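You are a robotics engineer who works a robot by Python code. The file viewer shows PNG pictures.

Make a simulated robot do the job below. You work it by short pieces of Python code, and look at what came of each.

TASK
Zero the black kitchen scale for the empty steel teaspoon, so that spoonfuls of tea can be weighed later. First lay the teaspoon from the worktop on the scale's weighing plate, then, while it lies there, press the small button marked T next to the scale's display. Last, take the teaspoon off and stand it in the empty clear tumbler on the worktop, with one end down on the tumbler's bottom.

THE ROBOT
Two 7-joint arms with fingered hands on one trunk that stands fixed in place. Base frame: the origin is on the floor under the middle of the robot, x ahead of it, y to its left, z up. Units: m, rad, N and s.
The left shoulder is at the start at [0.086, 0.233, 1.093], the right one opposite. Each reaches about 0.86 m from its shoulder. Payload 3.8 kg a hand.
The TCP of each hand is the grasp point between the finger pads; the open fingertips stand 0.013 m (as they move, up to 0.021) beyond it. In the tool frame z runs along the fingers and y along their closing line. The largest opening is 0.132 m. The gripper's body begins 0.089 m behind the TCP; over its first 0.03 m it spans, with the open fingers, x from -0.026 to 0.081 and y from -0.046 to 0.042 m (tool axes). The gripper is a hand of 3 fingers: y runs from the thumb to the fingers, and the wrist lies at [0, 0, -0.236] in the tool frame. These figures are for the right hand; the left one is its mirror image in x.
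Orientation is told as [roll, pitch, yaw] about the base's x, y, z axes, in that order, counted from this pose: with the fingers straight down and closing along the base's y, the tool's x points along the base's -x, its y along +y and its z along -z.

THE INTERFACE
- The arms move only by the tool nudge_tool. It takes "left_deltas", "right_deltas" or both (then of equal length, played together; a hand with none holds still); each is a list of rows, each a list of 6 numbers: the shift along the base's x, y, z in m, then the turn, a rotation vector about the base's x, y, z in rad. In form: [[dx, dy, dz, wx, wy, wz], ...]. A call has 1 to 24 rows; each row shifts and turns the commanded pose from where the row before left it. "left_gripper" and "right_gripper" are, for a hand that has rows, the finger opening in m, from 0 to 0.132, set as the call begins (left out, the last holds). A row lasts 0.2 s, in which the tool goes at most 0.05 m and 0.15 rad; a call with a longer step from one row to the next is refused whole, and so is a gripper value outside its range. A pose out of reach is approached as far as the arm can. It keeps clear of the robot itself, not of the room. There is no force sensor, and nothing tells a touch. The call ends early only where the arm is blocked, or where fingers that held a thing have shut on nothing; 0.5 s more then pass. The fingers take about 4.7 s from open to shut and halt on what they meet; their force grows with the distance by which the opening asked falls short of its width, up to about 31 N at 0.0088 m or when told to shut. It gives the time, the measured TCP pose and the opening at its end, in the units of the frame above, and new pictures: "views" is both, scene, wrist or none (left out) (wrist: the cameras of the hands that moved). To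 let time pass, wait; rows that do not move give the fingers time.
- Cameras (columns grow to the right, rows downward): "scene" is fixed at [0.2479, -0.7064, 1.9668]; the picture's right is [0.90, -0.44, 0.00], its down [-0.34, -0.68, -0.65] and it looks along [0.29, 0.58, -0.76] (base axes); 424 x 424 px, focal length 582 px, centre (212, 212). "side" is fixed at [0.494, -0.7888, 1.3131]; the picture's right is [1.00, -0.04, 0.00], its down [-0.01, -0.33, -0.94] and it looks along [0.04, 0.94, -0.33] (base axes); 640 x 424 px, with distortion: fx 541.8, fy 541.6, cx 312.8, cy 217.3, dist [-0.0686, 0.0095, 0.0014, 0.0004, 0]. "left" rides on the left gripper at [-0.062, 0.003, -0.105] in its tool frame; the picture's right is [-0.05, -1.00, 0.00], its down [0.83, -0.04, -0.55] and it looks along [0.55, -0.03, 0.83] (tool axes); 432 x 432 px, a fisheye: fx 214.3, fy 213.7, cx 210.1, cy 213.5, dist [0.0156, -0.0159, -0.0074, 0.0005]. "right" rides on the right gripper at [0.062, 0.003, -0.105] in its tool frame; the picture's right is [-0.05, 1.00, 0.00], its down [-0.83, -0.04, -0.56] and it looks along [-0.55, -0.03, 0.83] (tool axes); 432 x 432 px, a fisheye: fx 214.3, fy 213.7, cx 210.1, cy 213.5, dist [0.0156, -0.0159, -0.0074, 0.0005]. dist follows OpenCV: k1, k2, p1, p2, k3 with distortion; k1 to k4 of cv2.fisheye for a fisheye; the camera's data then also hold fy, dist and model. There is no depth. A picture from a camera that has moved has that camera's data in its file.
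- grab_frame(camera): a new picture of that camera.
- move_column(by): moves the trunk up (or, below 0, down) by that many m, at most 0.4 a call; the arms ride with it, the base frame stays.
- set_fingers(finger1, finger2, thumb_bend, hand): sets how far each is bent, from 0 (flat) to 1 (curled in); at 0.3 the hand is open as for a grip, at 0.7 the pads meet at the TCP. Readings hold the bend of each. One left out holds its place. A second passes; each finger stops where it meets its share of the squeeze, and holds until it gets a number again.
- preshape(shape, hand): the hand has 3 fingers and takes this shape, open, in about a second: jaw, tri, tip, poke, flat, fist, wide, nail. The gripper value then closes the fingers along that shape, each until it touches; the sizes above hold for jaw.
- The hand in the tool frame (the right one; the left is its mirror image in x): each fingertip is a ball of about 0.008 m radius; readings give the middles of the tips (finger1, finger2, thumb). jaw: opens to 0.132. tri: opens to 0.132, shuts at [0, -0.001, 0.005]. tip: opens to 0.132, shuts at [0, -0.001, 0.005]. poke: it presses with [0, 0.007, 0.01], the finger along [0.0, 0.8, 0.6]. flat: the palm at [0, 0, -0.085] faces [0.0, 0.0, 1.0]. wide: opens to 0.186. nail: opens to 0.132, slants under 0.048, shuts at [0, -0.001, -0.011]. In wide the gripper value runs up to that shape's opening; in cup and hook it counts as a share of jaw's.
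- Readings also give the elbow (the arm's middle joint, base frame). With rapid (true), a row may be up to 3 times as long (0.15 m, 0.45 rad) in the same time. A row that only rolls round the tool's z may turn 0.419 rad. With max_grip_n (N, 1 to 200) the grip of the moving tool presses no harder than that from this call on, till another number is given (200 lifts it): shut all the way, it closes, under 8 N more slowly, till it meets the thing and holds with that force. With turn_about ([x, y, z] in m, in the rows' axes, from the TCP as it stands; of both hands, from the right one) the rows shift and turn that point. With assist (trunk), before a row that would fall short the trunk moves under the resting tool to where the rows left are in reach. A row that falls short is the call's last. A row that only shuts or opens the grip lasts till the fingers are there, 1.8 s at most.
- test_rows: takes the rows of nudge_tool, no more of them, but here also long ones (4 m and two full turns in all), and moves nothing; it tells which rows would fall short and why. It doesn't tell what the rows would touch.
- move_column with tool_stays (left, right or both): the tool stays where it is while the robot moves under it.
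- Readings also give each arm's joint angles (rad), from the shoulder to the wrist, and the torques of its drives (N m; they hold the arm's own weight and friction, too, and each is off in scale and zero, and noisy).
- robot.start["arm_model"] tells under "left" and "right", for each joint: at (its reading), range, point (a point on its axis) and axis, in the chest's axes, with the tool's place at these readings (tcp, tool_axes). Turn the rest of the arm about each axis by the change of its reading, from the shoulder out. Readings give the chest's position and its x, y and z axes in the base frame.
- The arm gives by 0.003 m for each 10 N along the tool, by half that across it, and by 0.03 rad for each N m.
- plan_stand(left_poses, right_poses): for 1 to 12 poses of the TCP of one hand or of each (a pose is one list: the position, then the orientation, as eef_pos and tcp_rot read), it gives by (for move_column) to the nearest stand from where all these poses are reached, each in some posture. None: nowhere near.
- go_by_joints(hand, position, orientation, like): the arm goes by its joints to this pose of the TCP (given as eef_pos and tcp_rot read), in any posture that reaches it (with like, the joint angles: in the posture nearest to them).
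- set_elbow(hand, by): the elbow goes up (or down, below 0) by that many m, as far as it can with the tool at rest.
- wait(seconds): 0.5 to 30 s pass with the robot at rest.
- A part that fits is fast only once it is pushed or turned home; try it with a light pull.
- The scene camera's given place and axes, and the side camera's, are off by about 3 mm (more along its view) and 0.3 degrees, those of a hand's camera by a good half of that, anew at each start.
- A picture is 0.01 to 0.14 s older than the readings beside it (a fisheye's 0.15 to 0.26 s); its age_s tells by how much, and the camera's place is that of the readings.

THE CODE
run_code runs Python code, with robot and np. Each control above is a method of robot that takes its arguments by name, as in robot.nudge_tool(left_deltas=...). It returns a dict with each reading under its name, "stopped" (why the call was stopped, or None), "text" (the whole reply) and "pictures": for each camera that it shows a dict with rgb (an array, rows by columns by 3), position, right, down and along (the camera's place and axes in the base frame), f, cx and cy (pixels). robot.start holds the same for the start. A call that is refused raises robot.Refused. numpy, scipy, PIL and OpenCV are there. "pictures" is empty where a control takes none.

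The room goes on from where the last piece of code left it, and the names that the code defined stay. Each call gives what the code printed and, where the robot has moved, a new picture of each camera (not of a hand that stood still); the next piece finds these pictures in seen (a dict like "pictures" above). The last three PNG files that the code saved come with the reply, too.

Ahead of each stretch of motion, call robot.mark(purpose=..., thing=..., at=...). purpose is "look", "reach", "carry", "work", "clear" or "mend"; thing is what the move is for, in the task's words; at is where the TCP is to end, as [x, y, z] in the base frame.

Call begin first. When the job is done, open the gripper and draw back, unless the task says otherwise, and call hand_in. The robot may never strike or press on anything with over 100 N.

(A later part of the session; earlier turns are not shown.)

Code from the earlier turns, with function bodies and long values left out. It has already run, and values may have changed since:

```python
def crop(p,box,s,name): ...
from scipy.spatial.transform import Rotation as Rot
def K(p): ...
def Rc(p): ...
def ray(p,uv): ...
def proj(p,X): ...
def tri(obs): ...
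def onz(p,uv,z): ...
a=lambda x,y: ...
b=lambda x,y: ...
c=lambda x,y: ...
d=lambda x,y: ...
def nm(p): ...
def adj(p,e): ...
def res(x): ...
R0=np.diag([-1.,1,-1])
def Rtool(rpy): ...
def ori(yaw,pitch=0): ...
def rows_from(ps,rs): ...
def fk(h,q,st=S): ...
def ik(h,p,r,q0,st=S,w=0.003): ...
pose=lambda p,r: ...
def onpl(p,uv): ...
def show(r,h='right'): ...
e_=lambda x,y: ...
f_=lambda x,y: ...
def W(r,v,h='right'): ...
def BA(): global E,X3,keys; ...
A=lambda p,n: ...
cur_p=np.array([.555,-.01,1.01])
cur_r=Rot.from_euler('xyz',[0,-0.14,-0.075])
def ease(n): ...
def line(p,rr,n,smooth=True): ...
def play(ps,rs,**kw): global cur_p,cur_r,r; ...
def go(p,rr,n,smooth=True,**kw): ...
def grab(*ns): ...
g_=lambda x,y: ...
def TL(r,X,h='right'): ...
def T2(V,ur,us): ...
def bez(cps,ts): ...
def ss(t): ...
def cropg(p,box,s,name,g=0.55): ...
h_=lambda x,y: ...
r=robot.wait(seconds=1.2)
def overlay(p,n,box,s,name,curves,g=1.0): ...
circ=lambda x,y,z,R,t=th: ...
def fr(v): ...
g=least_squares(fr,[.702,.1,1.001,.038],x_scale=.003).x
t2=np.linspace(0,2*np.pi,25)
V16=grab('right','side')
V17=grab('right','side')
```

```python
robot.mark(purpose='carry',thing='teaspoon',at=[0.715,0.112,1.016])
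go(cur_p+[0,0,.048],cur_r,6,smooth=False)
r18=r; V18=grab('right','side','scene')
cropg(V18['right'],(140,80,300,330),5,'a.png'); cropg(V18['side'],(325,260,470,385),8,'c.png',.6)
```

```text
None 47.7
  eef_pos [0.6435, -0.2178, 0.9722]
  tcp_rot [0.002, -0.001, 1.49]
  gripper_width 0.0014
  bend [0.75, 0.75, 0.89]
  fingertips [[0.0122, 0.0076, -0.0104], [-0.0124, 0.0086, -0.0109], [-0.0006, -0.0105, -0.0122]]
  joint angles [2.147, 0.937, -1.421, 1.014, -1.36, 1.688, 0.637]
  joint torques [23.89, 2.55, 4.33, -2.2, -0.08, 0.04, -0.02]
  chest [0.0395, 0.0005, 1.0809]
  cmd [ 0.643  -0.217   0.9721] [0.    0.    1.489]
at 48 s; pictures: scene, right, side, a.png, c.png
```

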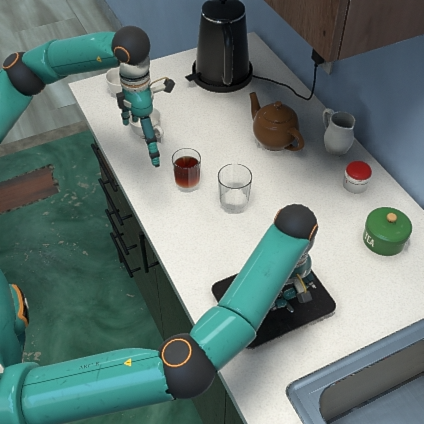

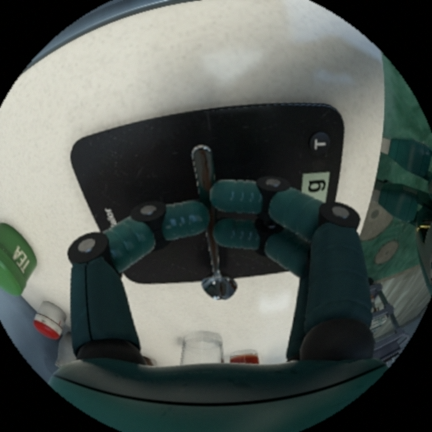

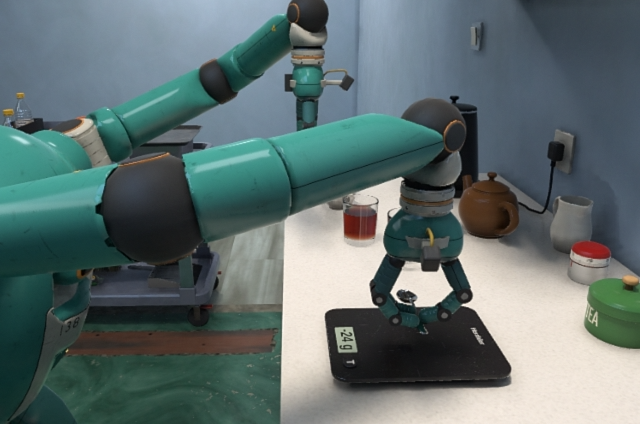

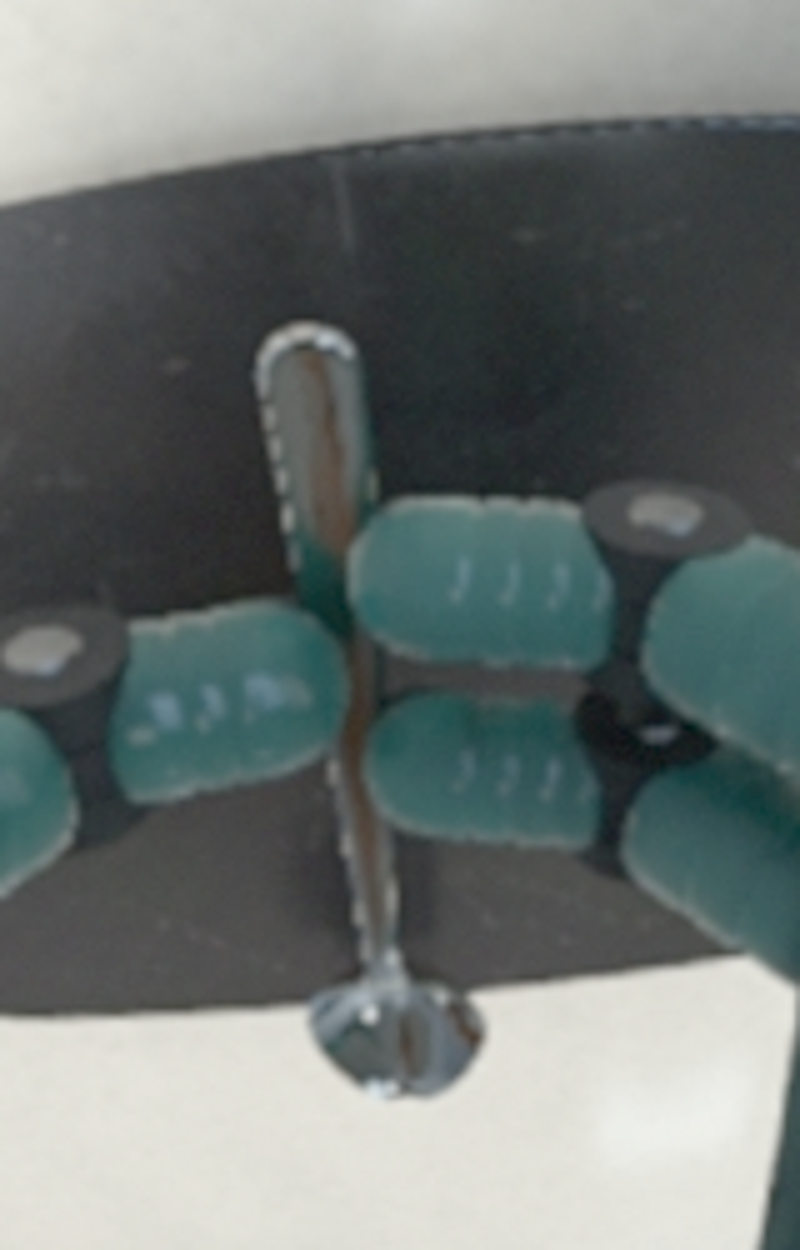

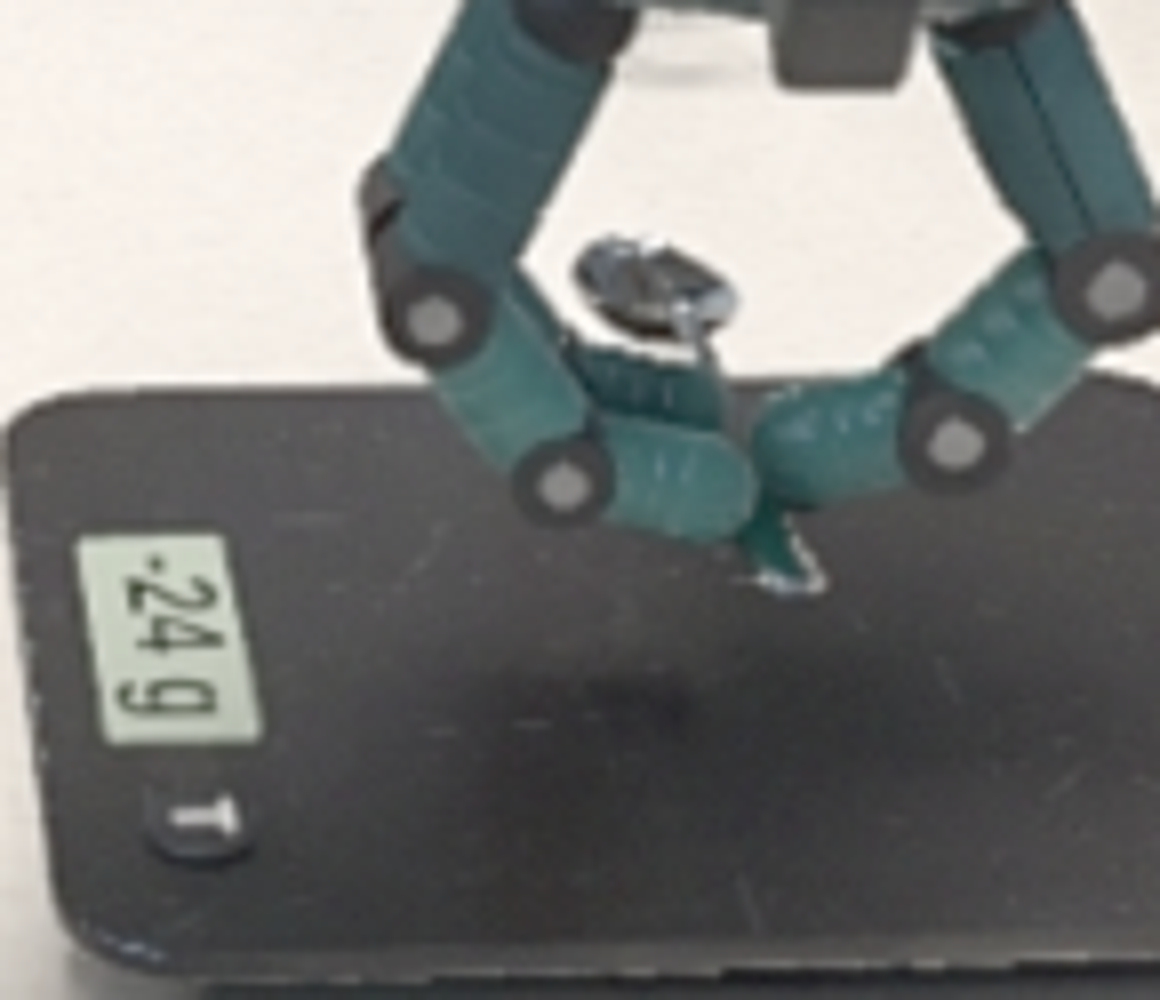

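```python
def tray(rr_,V,uv):
    o,d_=ray(A(V['right'],'right'),uv); R=Rtool(rr_['right_tcp_rot']); return TL(rr_,o),R.T@d_
o,d1=tray(r18,V18,(140+304/5,80+320/5)); _,d2=tray(r18,V18,(140+402/5,80+1098/5))
for zh in (-.006,-.009):
    H=o+d1*(zh-o[2])/d1[2]; bq=(o-H)@d2; t=-bq+np.sqrt(bq*bq-((o-H)@(o-H)-.139**2)); Tp=o+t*d2; print(H.round(4),Tp.round(4),(proj(A(V18['side'],'side'),[W(r18,H),W(r18,Tp)])-[325,260])*8)
G=np.array([.703,.102])
Rf=ori(222,62)
def tcp_for_tip(tip,R): return np.array(tip)-R.as_matrix()@R0@Tp
above=tcp_for_tip([G[0]-.008,G[1]-.008,1.022],Rf); print(above, Rf.as_matrix()@R0@(H-Tp))
N=36
ts=np.linspace(0,1,N+1)
pp=bez([cur_p,cur_p+[-.03,.02,.03],np.array([.62,-.08,1.13]),above+[-.04,-.06,.01],above],ss(ts))
rr=[ori(85.3+(222-85.3)*ss(t/.85),62*ss((t-.2)/.7)) for t in ts]
q=np.array(r['right_joint angles'])
for i in range(0,N+1,3):
    q,e=ik('right',pp[i],rr[i],q); Rm=rr[i].as_matrix()@R0
    print(i,pp[i].round(3),'tip',(pp[i]+Rm@Tp).round(3),'wr',(pp[i]+Rm@[0,0,-.236]).round(3),q.round(2),round(e,4))
print(robot.test_rows(right_deltas=rows_from(pp[::2]+[above-[0.008,0.008,.1]],rr[::2]+[Rf]))['text'])
rw=np.array(rows_from(pp,rr));print(np.linalg.norm(rw[:,:3],axis=1).max(),np.linalg.norm(rw[:,3:],axis=1).max())
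```

```text
[ 0.0375 -0.005  -0.006 ] [-0.1009  0.0006  0.0056] [[805.42532933 605.62287419]
 [645.11631415 234.74658225]]
[ 0.0383 -0.0048 -0.009 ] [-0.0999  0.0006  0.0049] [[806.58827071 590.50697955]
 [646.03377596 234.00252918]]
[0.72628961 0.12291845 1.11254441] [0.03549211 0.0392134  0.12854423]
0 [ 0.643 -0.217  0.972] tip [ 0.651 -0.117  0.967] wr [ 0.643 -0.217  1.208] [ 2.24  0.95 -1.64  1.03 -1.21  1.6   0.62] 0.0
3 [ 0.641 -0.215  0.975] tip [ 0.642 -0.115  0.97 ] wr [ 0.641 -0.215  1.211] [ 2.25  0.95 -1.64  1.04 -1.21  1.6   0.57] 0.0
6 [ 0.635 -0.208  0.984] tip [ 0.619 -0.109  0.979] wr [ 0.635 -0.208  1.22 ] [ 2.27  0.95 -1.64  1.06 -1.2   1.61  0.42] 0.0
9 [ 0.63  -0.191  1.002] tip [ 0.589 -0.1    0.995] wr [ 0.628 -0.188  1.238] [ 2.31  0.93 -1.64  1.07 -1.19  1.63  0.2 ] 0.0
12 [ 0.628 -0.162  1.028] tip [ 0.561 -0.089  1.013] wr [ 0.612 -0.144  1.263] [ 2.38  0.88 -1.65  1.1  -1.24  1.65 -0.03] 0.0
15 [ 0.632 -0.12   1.058] tip [ 0.547 -0.075  1.029] wr [ 0.581 -0.093  1.287] [ 2.43  0.83 -1.6   1.17 -1.35  1.62 -0.24] 0.0
18 [ 0.643 -0.069  1.085] tip [ 0.555 -0.057  1.039] wr [ 0.546 -0.055  1.3  ] [ 2.43  0.8  -1.49  1.27 -1.52  1.54 -0.44] 0.0
21 [ 0.66  -0.015  1.104] tip [ 0.583 -0.03   1.043] wr [ 0.525 -0.039  1.297] [ 2.37  0.79 -1.35  1.35 -1.69  1.4  -0.63] 0.0
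24 [0.68  0.035 1.114] tip [0.62  0.006 1.039] wr [ 0.527 -0.039  1.278] [ 2.27  0.77 -1.23  1.38 -1.82  1.2  -0.82] 0.0
27 [0.699 0.075 1.117] tip [0.656 0.042 1.032] wr [ 0.544 -0.04   1.253] [ 2.18  0.74 -1.17  1.34 -1.86  0.98 -1.  ] 0.0
30 [0.714 0.103 1.115] tip [0.68  0.072 1.026] wr [ 0.561 -0.034  1.232] [ 2.14  0.7  -1.17  1.28 -1.86  0.82 -1.09] 0.0
33 [0.723 0.118 1.113] tip [0.692 0.089 1.023] wr [ 0.568 -0.021  1.224] [ 2.15  0.65 -1.19  1.22 -1.87  0.77 -1.1 ] 0.0
36 [0.726 0.123 1.113] tip [0.695 0.094 1.022] wr [ 0.571 -0.017  1.223] [ 2.16  0.63 -1.19  1.19 -1.87  0.77 -1.11] 0.0
every row is in reach
right fingertips at the last pose, as now bent (base frame): [[0.721, 0.107, 1.028], [0.713, 0.099, 1.007], [0.704, 0.116, 1.018]]
0.02018067880637854 0.13073585547447208
at 48 s; pictures: scene, side
```

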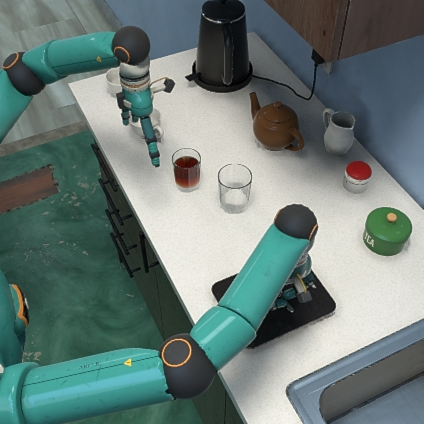

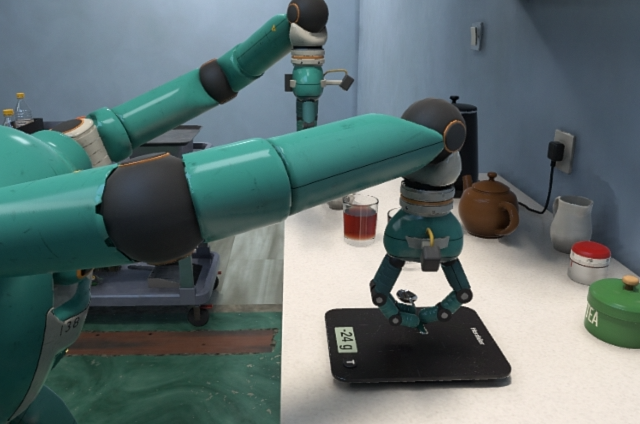

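```python
kn={}
for k,ur,us in [('fd',(140+665/5,80+514/5),(563,487)),('fm',(340,213),(435,320)),('td',(140+43/5,80+649/5),(956,443)),('tm',(87,245),(1117,290))]:
    X,er=tri([(A(V18['right'],'right'),ur),(A(V18['side'],'side'),(325+us[0]/8,260+us[1]/8))]);kn[k]=TL(r18,X);print(k,kn[k].round(4),er)
def handpts(op):
    out=[]
    for x,sg,tipy,dk,mk in [(-.012,1,.008,kn['fd'],kn['fm']),(0,-1,-.0105,kn['td'],kn['tm'])]:
        ch=[np.array([x,tipy+sg*op,-.011]),np.array([x,dk[1]+sg*op,dk[2]]),np.array([x,mk[1]+sg*op*.7,mk[2]]),np.array([x,sg*.028,-.09])]
        for p0,p1 in zip(ch,ch[1:]):
            out+=[np.r_[p0+(p1-p0)*t,.0088] for t in np.linspace(0,1,9)]
        for c_ in ch[1:3]:
            out+=[np.r_[c_+[-.009,.009*np.cos(t),.009*np.sin(t)],0] for t in np.linspace(0,6.28,12)]
        out+=[np.r_[ch[0]+[-.0085,-sg*.005,.009],0]]
    return np.array(out)
HP=np.vstack([handpts(0),handpts(.008)])
def Rfin(pitch,roll,yaw=222): return ori(yaw,pitch)*Rot.from_euler('z',np.radians(roll))
def clear(tcp,R):
    X=tcp+HP[:,:3]@(R.as_matrix()@R0).T; rad=np.linalg.norm(X[:,:2]-G,axis=1)
    return (np.hypot(rad-.0383,np.maximum(X[:,2]-1.000,0))-.0013-HP[:,3]).min()
fw=np.array([np.cos(np.radians(42)),np.sin(np.radians(42))]);lf=np.array([-fw[1],fw[0]])
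for pitch in (58,62,66,70,75):
    best=[]
    for roll in (-5,0,5,10,15):
        bb=max((round(clear(tcp_for_tip(np.r_[G+fw*u_+lf*v_,.924],Rfin(pitch,roll)),Rfin(pitch,roll))*1000,1),roll,round(u_*1000),round(v_*1000)) for u_ in np.arange(-.02,.011,.002) for v_ in np.arange(-.016,.017,.002) if np.hypot(u_,abs(v_)+.004)<.021)
        best.append(tuple(map(float,bb)))
    print(pitch,best)
```

```text
fd [ 0.0197  0.028  -0.0142] [[1.0, 0.6], [0.3, 0.2]]
fm [ 0.0202  0.0484 -0.0419] [[0.3, 0.3], [0.0, 0.1]]
td [ 0.011  -0.0311 -0.0182] [[1.2, -0.2], [0.5, -0.2]]
tm [ 0.0129 -0.0516 -0.0452] [[0.8, -0.8], [0.2, -0.4]]
58 [(4.5, -5.0, 10.0, -14.0), (2.0, 0.0, 10.0, -14.0), (3.9, 5.0, -10.0, 12.0), (3.5, 10.0, -14.0, 10.0), (2.8, 15.0, -14.0, 4.0)]
62 [(1.8, -5.0, 10.0, -14.0), (4.5, 0.0, -10.0, 14.0), (6.7, 5.0, -18.0, 6.0), (5.4, 10.0, -18.0, -2.0), (4.1, 15.0, -12.0, 6.0)]
66 [(1.1, -5.0, -6.0, 16.0), (7.1, 0.0, -6.0, 16.0), (9.0, 5.0, -16.0, 8.0), (7.3, 10.0, -20.0, 2.0), (5.7, 15.0, -4.0, 4.0)]
70 [(1.9, -5.0, -6.0, 16.0), (9.3, 0.0, -6.0, 16.0), (10.6, 5.0, -12.0, 8.0), (8.8, 10.0, -2.0, 8.0), (7.1, 15.0, -6.0, 8.0)]
75 [(2.0, -5.0, 0.0, 16.0), (8.9, 0.0, 0.0, 16.0), (12.1, 5.0, -6.0, 10.0), (10.6, 10.0, -2.0, 12.0), (8.4, 15.0, -2.0, 8.0)]
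at 48 s; pictures: none, as the robot has not moved
```

```python
Rf=Rfin(68,5)
tipxy=G+fw*(-.010)+lf*.006
above=tcp_for_tip(np.r_[tipxy,1.022],Rf); final=tcp_for_tip(np.r_[G+fw*(-.014)+lf*.008,.922],Rf);print(above,final)
def trap(t,e=.16):
    t=np.clip(t,0,1);v=1/(1-e)
    return v*t*t/(2*e) if t<e else (1-v*(1-t)**2/(2*e) if t>1-e else v*(t-e/2))
N=24;ts=np.linspace(0,1,N+1)
pp=bez([cur_p,cur_p+[-.03,.02,.03],np.array([.62,-.09,1.13]),above+[-.04,-.06,.012],above],ss(ts))
rr=[Rfin(68*ss((t-.15)/.8),5*ss((t-.5)/.5),85.3+(222-85.3)*trap(t)) for t in ts]
rw=np.array(rows_from(pp,rr));print(np.linalg.norm(rw[:,:3],axis=1).max(),np.linalg.norm(rw[:,3:],axis=1).max())
for i in range(0,N+1,2): print((pp[i]+rr[i].as_matrix()@R0@Tp).round(3),(pp[i]+rr[i].as_matrix()@R0@[0,0,-.236]).round(3))
t=robot.test_rows(right_deltas=rows_from(pp,rr))['text'];print(t)
if t.startswith('every') and np.linalg.norm(rw[:,3:],axis=1).max()<.15:
    robot.mark(purpose='carry',thing='teaspoon',at=[float(v) for v in final])
    play(pp,rr)
    r19=r; V19=grab('right','side','scene')
    cv=[circ(G[0],G[1],1.001,.0395,t2),circ(G[0],G[1],.921,.033,t2),[W(r,Tp),W(r,H)]]
    overlay(V19['right'],'right',(130,120,300,380),4,'a.png',cv,.8); overlay(V19['side'],'side',(340,110,470,280),7,'c.png',cv)
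```

```text
[0.70968981 0.12856138 1.11610424] [0.70537897 0.12737115 1.01610424]
0.03062904338638093 0.1536278419920905
[ 0.651 -0.117  0.967] [ 0.643 -0.217  1.208]
[ 0.642 -0.115  0.97 ] [ 0.641 -0.215  1.211]
[ 0.618 -0.11   0.979] [ 0.635 -0.208  1.22 ]
[ 0.59  -0.101  0.992] [ 0.625 -0.181  1.238]
[ 0.568 -0.086  1.008] [ 0.605 -0.134  1.261]
[ 0.557 -0.063  1.024] [ 0.574 -0.077  1.284]
[ 0.56  -0.034  1.036] [ 0.54  -0.023  1.296]
[ 0.577 -0.     1.041] [0.509 0.017 1.292]
[0.605 0.033 1.04 ] [0.491 0.034 1.274]
[0.637 0.062 1.034] [0.491 0.03  1.248]
[0.666 0.083 1.027] [0.51  0.008 1.222]
[0.686 0.096 1.023] [ 0.536 -0.012  1.207]
[0.692 0.1   1.022] [ 0.547 -0.018  1.205]
every row is in reach
right fingertips at the last pose, as now bent (base frame): [[0.711, 0.12, 1.132], [0.706, 0.112, 1.11], [0.695, 0.129, 1.12]]
at 48 s; pictures: scene, side
```

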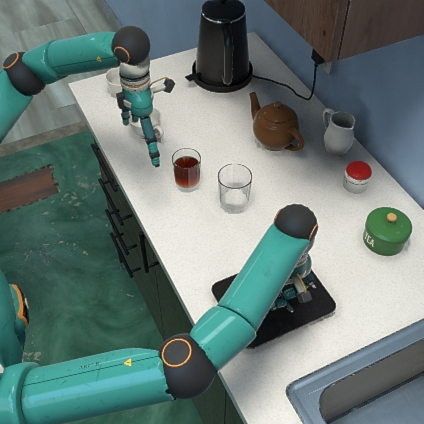

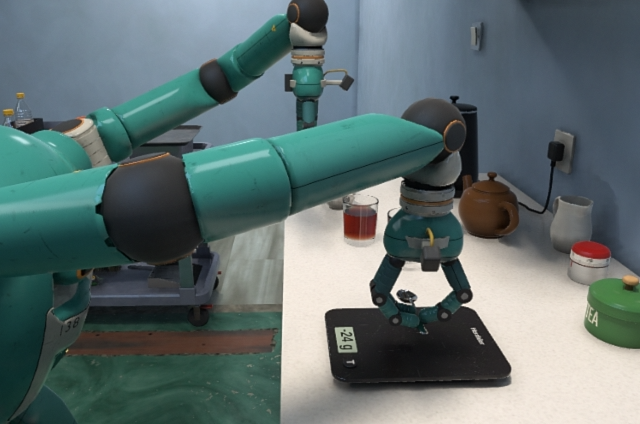

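```python
fR=lambda t:Rfin(68*ss((t-.2)/.8),5*ss((t-.5)/.5),85.3+(222-85.3)*ss(t/.88))
tt=np.linspace(0,1,201);Rs=[fR(t) for t in tt]
L=np.r_[0,np.cumsum([(Rs[i+1]*Rs[i].inv()).magnitude() for i in range(200)])]
tn=np.interp([trap(t,.14)*L[-1] for t in ts],L,tt)
pp=bez([cur_p,cur_p+[-.03,.02,.03],np.array([.62,-.10,1.13]),above+[-.04,-.07,.012],above],ss(tn)); rr=[fR(t) for t in tn]
rw=np.array(rows_from(pp,rr));print(np.linalg.norm(rw[:,:3],axis=1).max(),np.linalg.norm(rw[:,3:],axis=1).max())
for i in range(0,N+1,3): print((pp[i]+rr[i].as_matrix()@R0@Tp).round(3),(pp[i]+rr[i].as_matrix()@R0@[0,0,-.236]).round(3))
t=robot.test_rows(right_deltas=rows_from(pp,rr))['text'];print(t)
if t.startswith('every') and np.linalg.norm(rw[:,3:],axis=1).max()<.15:
    robot.mark(purpose='carry',thing='teaspoon',at=[float(v) for v in final])
    play(pp,rr)
    r19=r; V19=grab('right','side','scene')
    cv=[circ(G[0],G[1],1.001,.0395,t2),circ(G[0],G[1],.921,.033,t2),[W(r,Tp),W(r,H)]]
    overlay(V19['right'],'right',(130,120,300,380),4,'a.png',cv,.8); overlay(V19['side'],'side',(340,110,470,280),7,'c.png',cv)
```

```text
0.023156424473072312 0.13772565603582243
[ 0.651 -0.117  0.967] [ 0.643 -0.217  1.208]
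[ 0.626 -0.111  0.976] [ 0.637 -0.21   1.217]
[ 0.579 -0.097  1.004] [ 0.624 -0.176  1.248]
[ 0.551 -0.082  1.027] [ 0.597 -0.118  1.281]
[ 0.546 -0.063  1.043] [ 0.561 -0.067  1.304]
[ 0.566 -0.036  1.05 ] [ 0.53  -0.037  1.308]
[0.606 0.004 1.046] [ 0.52  -0.029  1.29 ]
[0.661 0.062 1.032] [ 0.539 -0.03   1.244]
[0.692 0.1   1.022] [ 0.547 -0.018  1.205]
every row is in reach
right fingertips at the last pose, as now bent (base frame): [[0.711, 0.12, 1.132], [0.706, 0.112, 1.11], [0.695, 0.129, 1.12]]
None 53.0
  eef_pos [0.7115, 0.1302, 1.1146]
  tcp_rot [0.209, 1.179, -2.179]
  gripper_width 0.0014
  bend [0.75, 0.75, 0.89]
  fingertips [[0.0122, 0.0076, -0.0104], [-0.0124, 0.0086, -0.0109], [-0.0006, -0.0105, -0.0122]]
  joint angles [2.14, 0.686, -1.239, 1.344, -2.058, 0.67, -0.963]
  joint torques [23.2, 3.75, 5.75, -1.4, -0.69, -0.78, 0.07]
  chest [0.0396, 0.0005, 1.0808]
  cmd [0.7097 0.1286 1.1161] [ 0.212  1.178 -2.179]
at 53 s; pictures: scene, right, side, a.png, c.png
```

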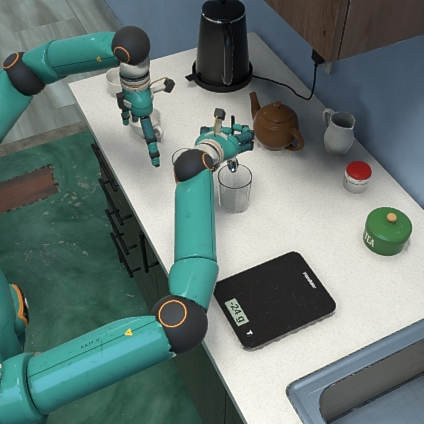

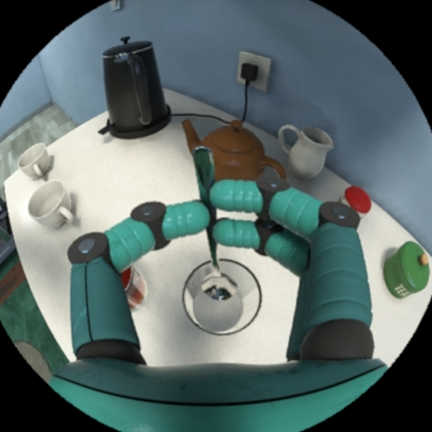

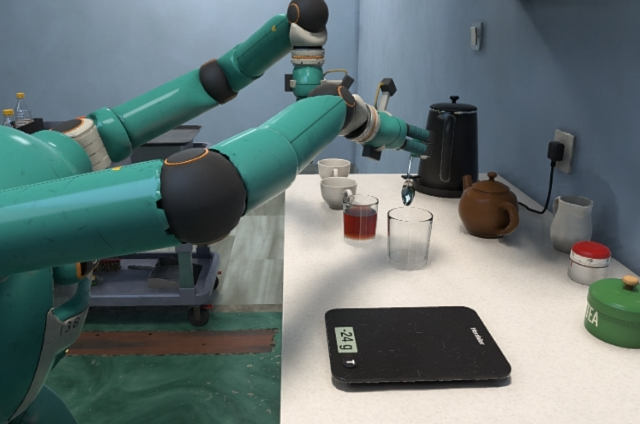

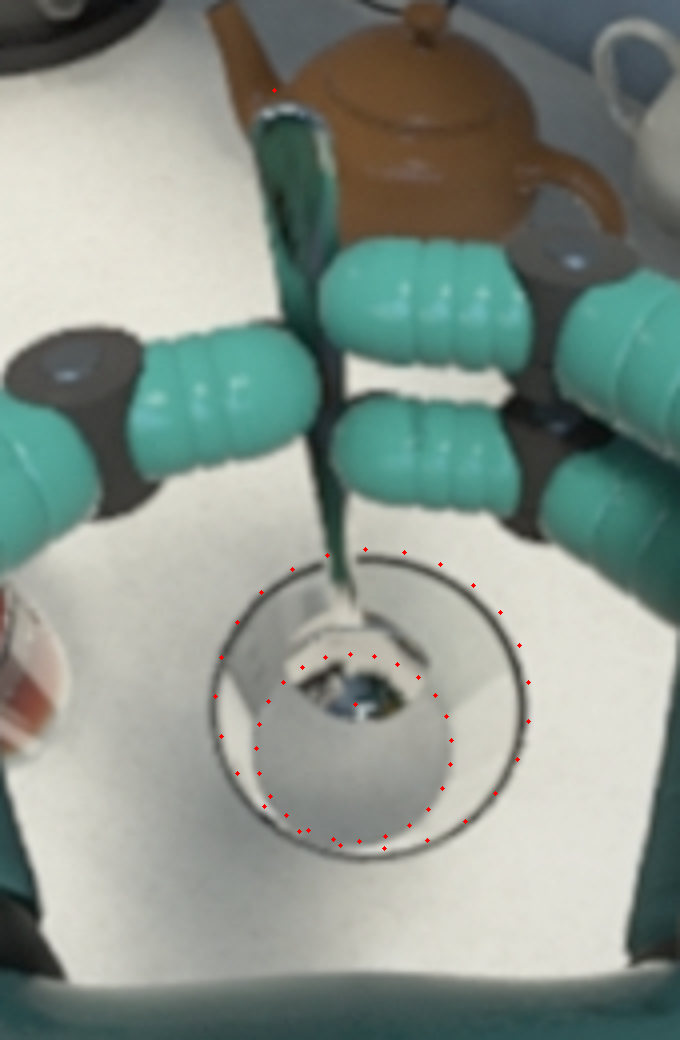

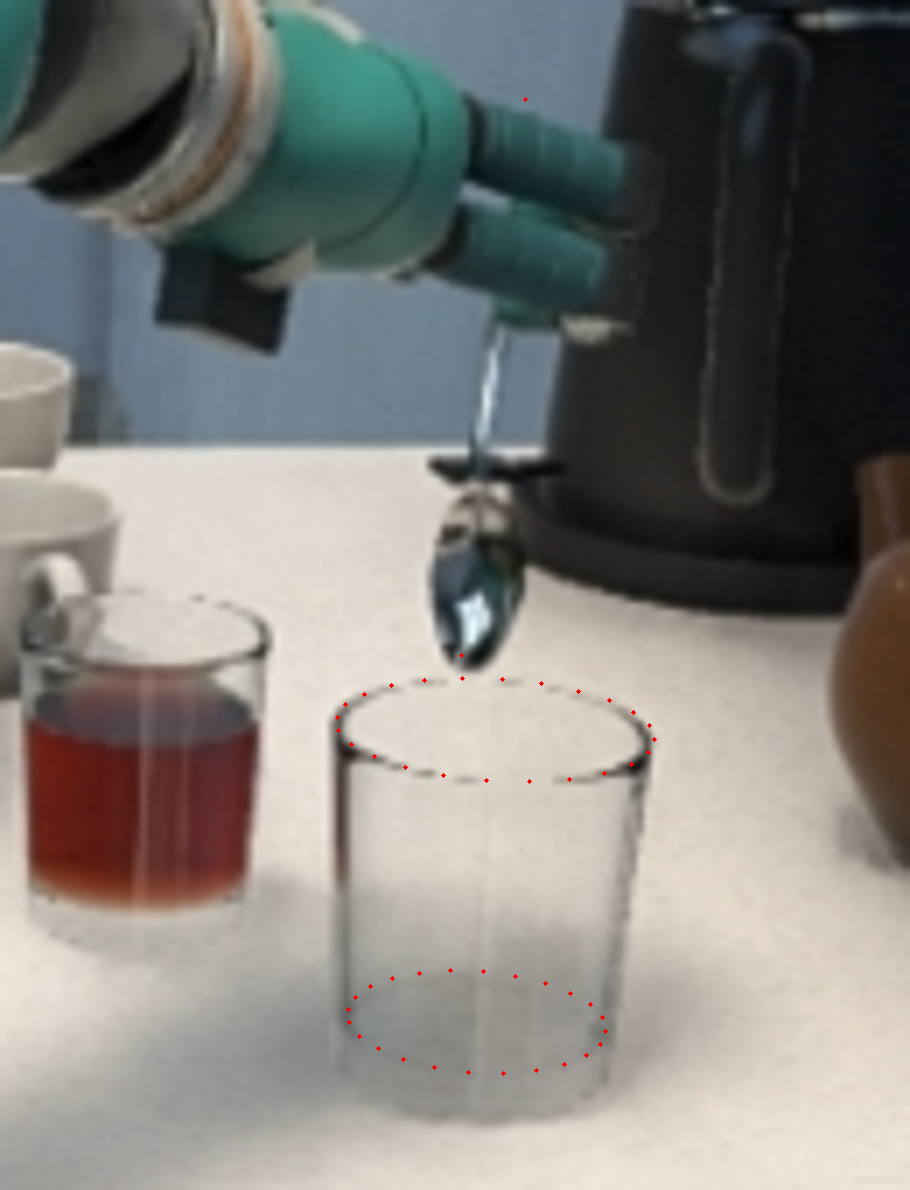

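```python
go([final[0]-.0015,final[1]-.001,1.0225],Rf,12)
r20=r; V20=grab('right','side','scene')
cv=[circ(G[0]-.001,G[1]-.001,.921,.033,t2),[np.r_[W(r,Tp)[:2],.921]]]
overlay(V20['side'],'side',(360,170,460,280),10,'c.png',cv);cropg(V20['right'],(90,120,350,380),4,'a.png',.8);cropg(V20['scene'],(195,135,275,225),10,'b.png',1)
print(W(r,Tp))
```

```text
None 55.6
  eef_pos [0.7054, 0.1269, 1.022]
  tcp_rot [0.208, 1.179, -2.181]
  gripper_width 0.0014
  bend [0.75, 0.75, 0.89]
  fingertips [[0.0122, 0.0076, -0.0104], [-0.0124, 0.0086, -0.0109], [-0.0006, -0.0105, -0.0122]]
  joint angles [1.972, 0.681, -1.262, 1.443, -2.339, 0.613, -0.778]
  joint torques [23.19, 3.02, 6.0, -0.77, -0.74, -0.65, 0.06]
  chest [0.0402, 0.0005, 1.0797]
  cmd [0.7039 0.1264 1.0225] [ 0.212  1.178 -2.179]
[0.68727667 0.09827231 0.92784264]
at 56 s; pictures: scene, right, side, c.png, a.png, b.png
```

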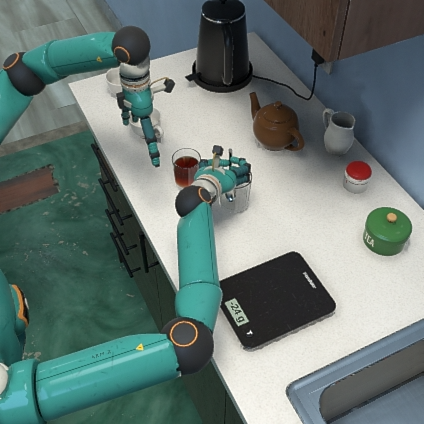

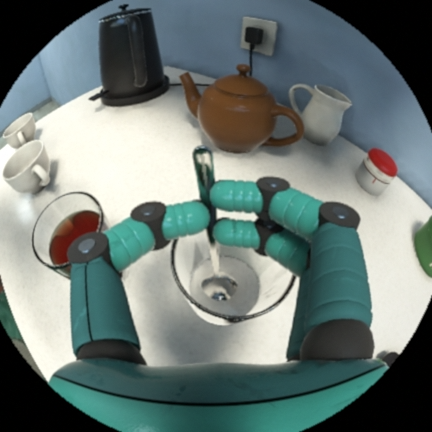

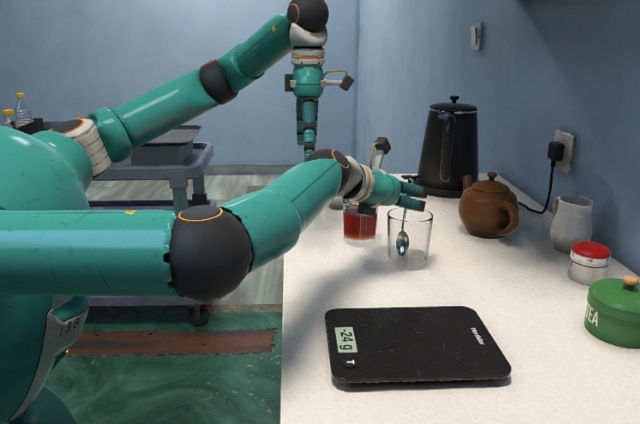

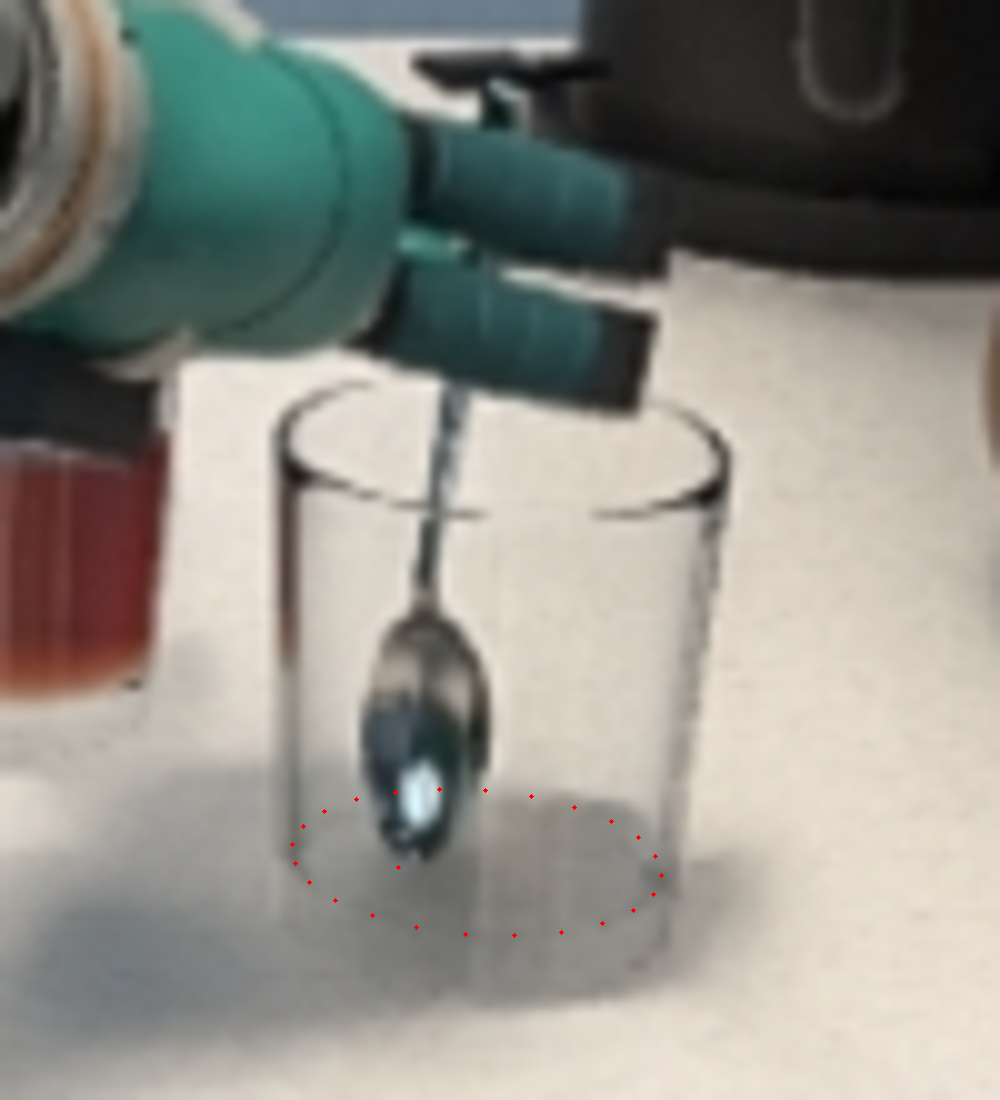

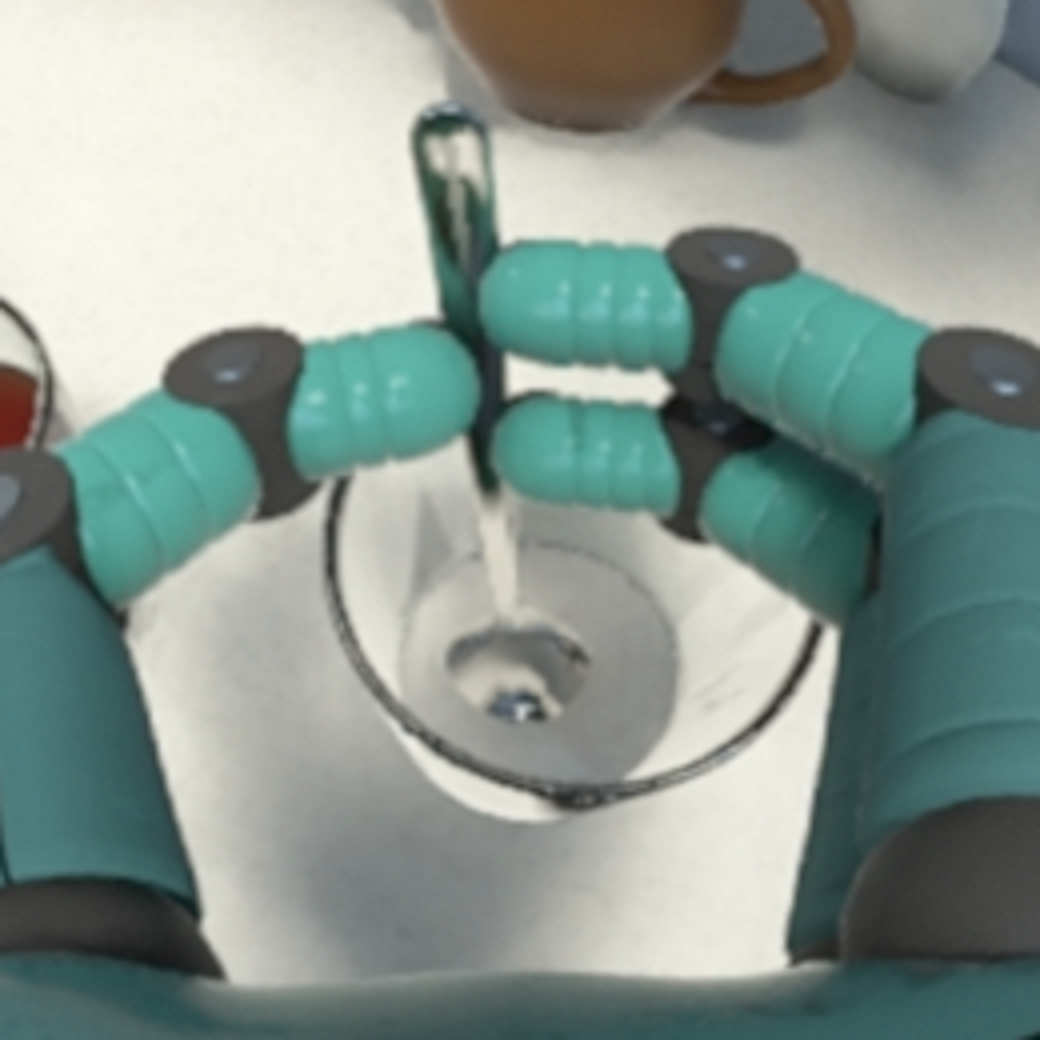

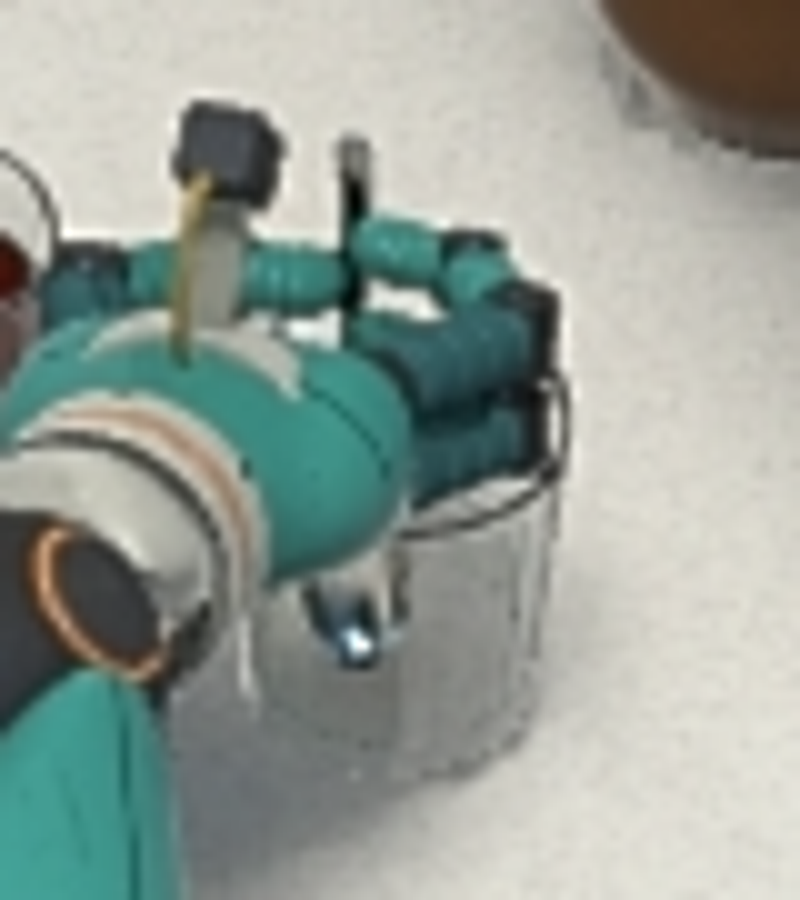

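```python
go(cur_p+[0,0,-.0025],Rf,1)
robot.mark(purpose='clear',thing='teaspoon',at=[0.60,0.0,1.10])
play([cur_p,cur_p],[cur_r,cur_r],right_gripper=0.028)
r21=r; V21=grab('right','side','scene')
cv=[circ(G[0]-.001,G[1]-.001,.921,.033,t2)]
overlay(V21['side'],'side',(360,170,460,280),10,'c.png',cv);cropg(V21['right'],(90,120,350,380),4,'a.png',.8);cropg(V21['scene'],(195,135,275,225),10,'b.png',1)
```

```text
None 56.0
  eef_pos [0.7053, 0.1256, 1.0198]
  tcp_rot [0.209, 1.179, -2.179]
  gripper_width 0.0014
  bend [0.75, 0.75, 0.89]
  fingertips [[0.0122, 0.0076, -0.0104], [-0.0124, 0.0086, -0.0109], [-0.0006, -0.0105, -0.0122]]
  joint angles [1.967, 0.682, -1.26, 1.447, -2.346, 0.613, -0.775]
  joint torques [23.41, 3.17, 5.92, -0.77, -0.69, -0.68, 0.04]
  chest [0.0402, 0.0004, 1.0797]
  cmd [0.7039 0.1264 1.02  ] [ 0.212  1.178 -2.179]
None 57.4
  eef_pos [0.7051, 0.1259, 1.02]
  tcp_rot [0.209, 1.179, -2.179]
  gripper_width 0.0265
  bend [0.67, 0.67, 0.49]
  fingertips [[0.0121, 0.0209, -0.0111], [-0.0123, 0.0224, -0.0114], [0.0001, -0.0233, -0.0119]]
  joint angles [1.967, 0.682, -1.26, 1.447, -2.346, 0.613, -0.775]
  joint torques [23.2, 3.36, 5.77, -0.91, -0.6, -0.58, 0.02]
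  chest [0.0402, 0.0005, 1.0797]
  cmd [0.7039 0.1264 1.02  ] [ 0.212  1.178 -2.179]
at 57 s; pictures: scene, right, side, c.png, a.png, b.png
```

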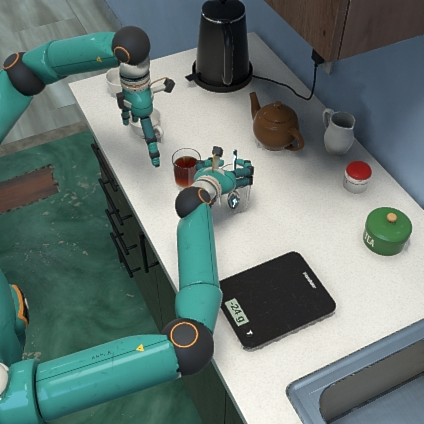

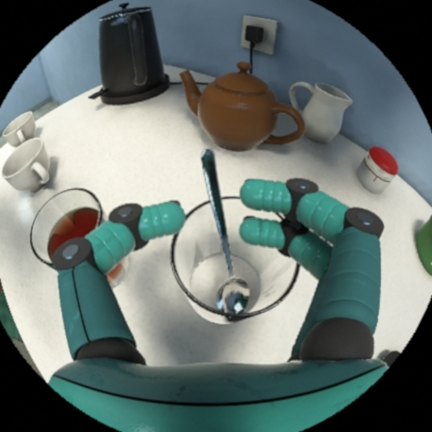

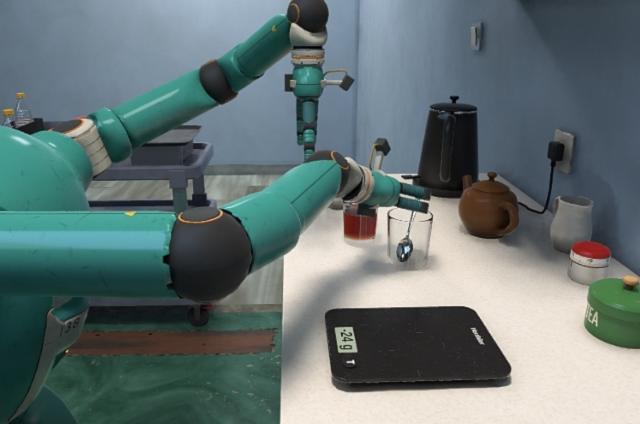

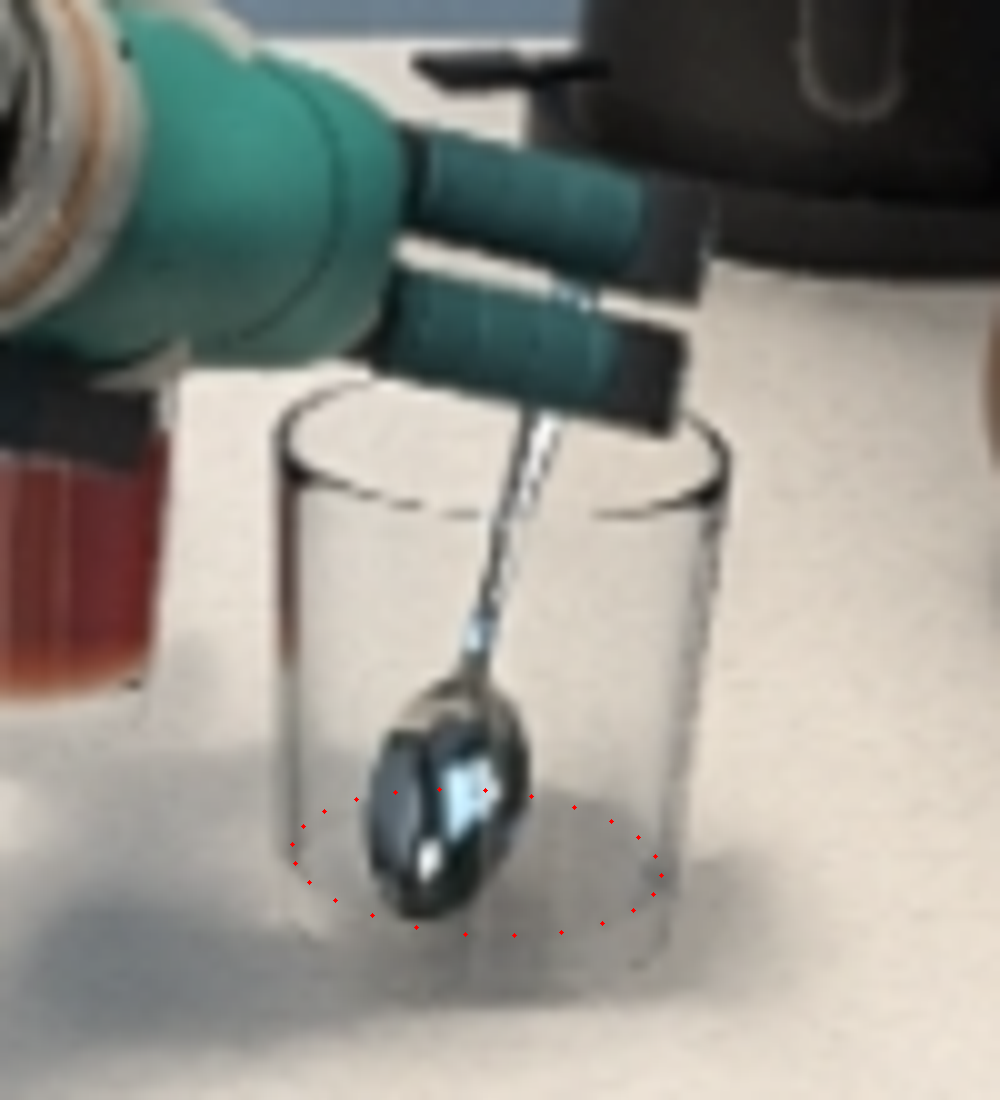

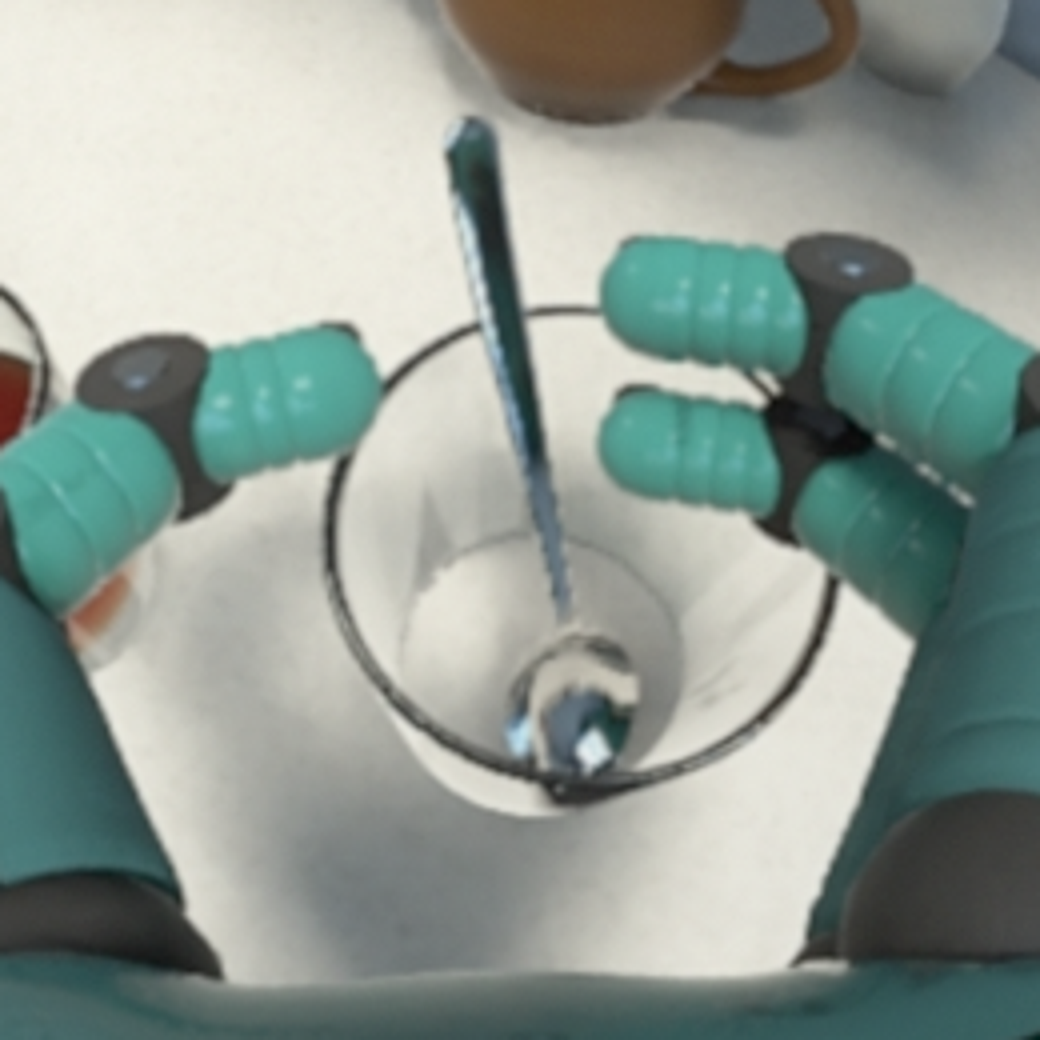

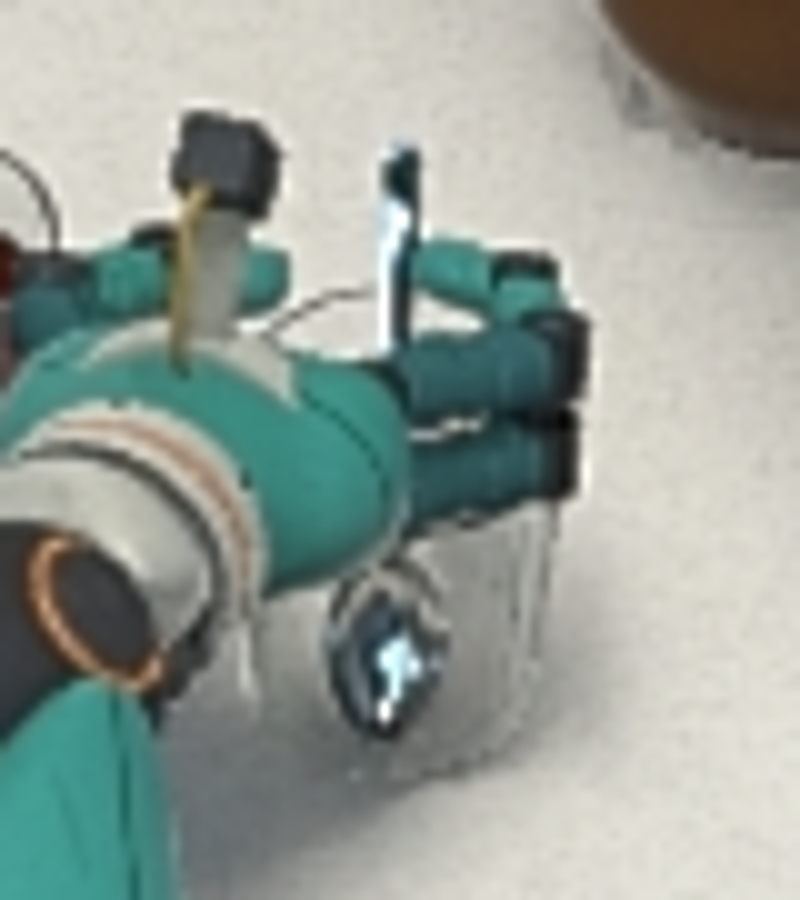

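```python
end=np.array([.59,-.02,1.10]);N=16
pp=bez([cur_p,cur_p+[-.045,-.045,.05],end],[trap(t,.2) for t in np.linspace(0,1,N+1)]);rr=[cur_r]*(N+1)
t=robot.test_rows(right_deltas=rows_from(pp,rr))['text'];print(t)
if t.startswith('every'):
    robot.mark(purpose='clear',thing='teaspoon',at=[float(v) for v in end])
    play(pp,rr,right_gripper=0.132)
    V22=grab('right','side','scene')
    cv=[circ(G[0]-.001,G[1]-.001,.921,.033,t2),circ(*g,t2)]
    overlay(V22['side'],'side',(360,170,460,280),9,'c.png',cv);cropg(V22['scene'],(160,135,350,360),5,'b.png',1)
```

```text
every row is in reach
right fingertips at the last pose, as now bent (base frame): [[0.601, -0.039, 1.117], [0.596, -0.047, 1.095], [0.567, -0.011, 1.103]]
None 61.1
  eef_pos [0.5907, -0.0179, 1.1004]
  tcp_rot [0.209, 1.179, -2.179]
  gripper_width 0.1319
  bend [0.3, 0.3, 0.3]
  fingertips [[0.0126, 0.0739, 0.0063], [-0.0126, 0.0744, 0.0057], [0.0002, -0.0751, 0.0044]]
  joint angles [2.011, 1.267, -1.175, 2.093, -2.15, 0.724, -0.709]
  joint torques [17.23, 2.86, 5.59, -2.93, -0.62, -0.47, -0.03]
  chest [0.0395, -0.0004, 1.0782]
  cmd [ 0.59 -0.02  1.1 ] [ 0.212  1.178 -2.179]
at 61 s; pictures: scene, right, side, c.png, b.png
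```

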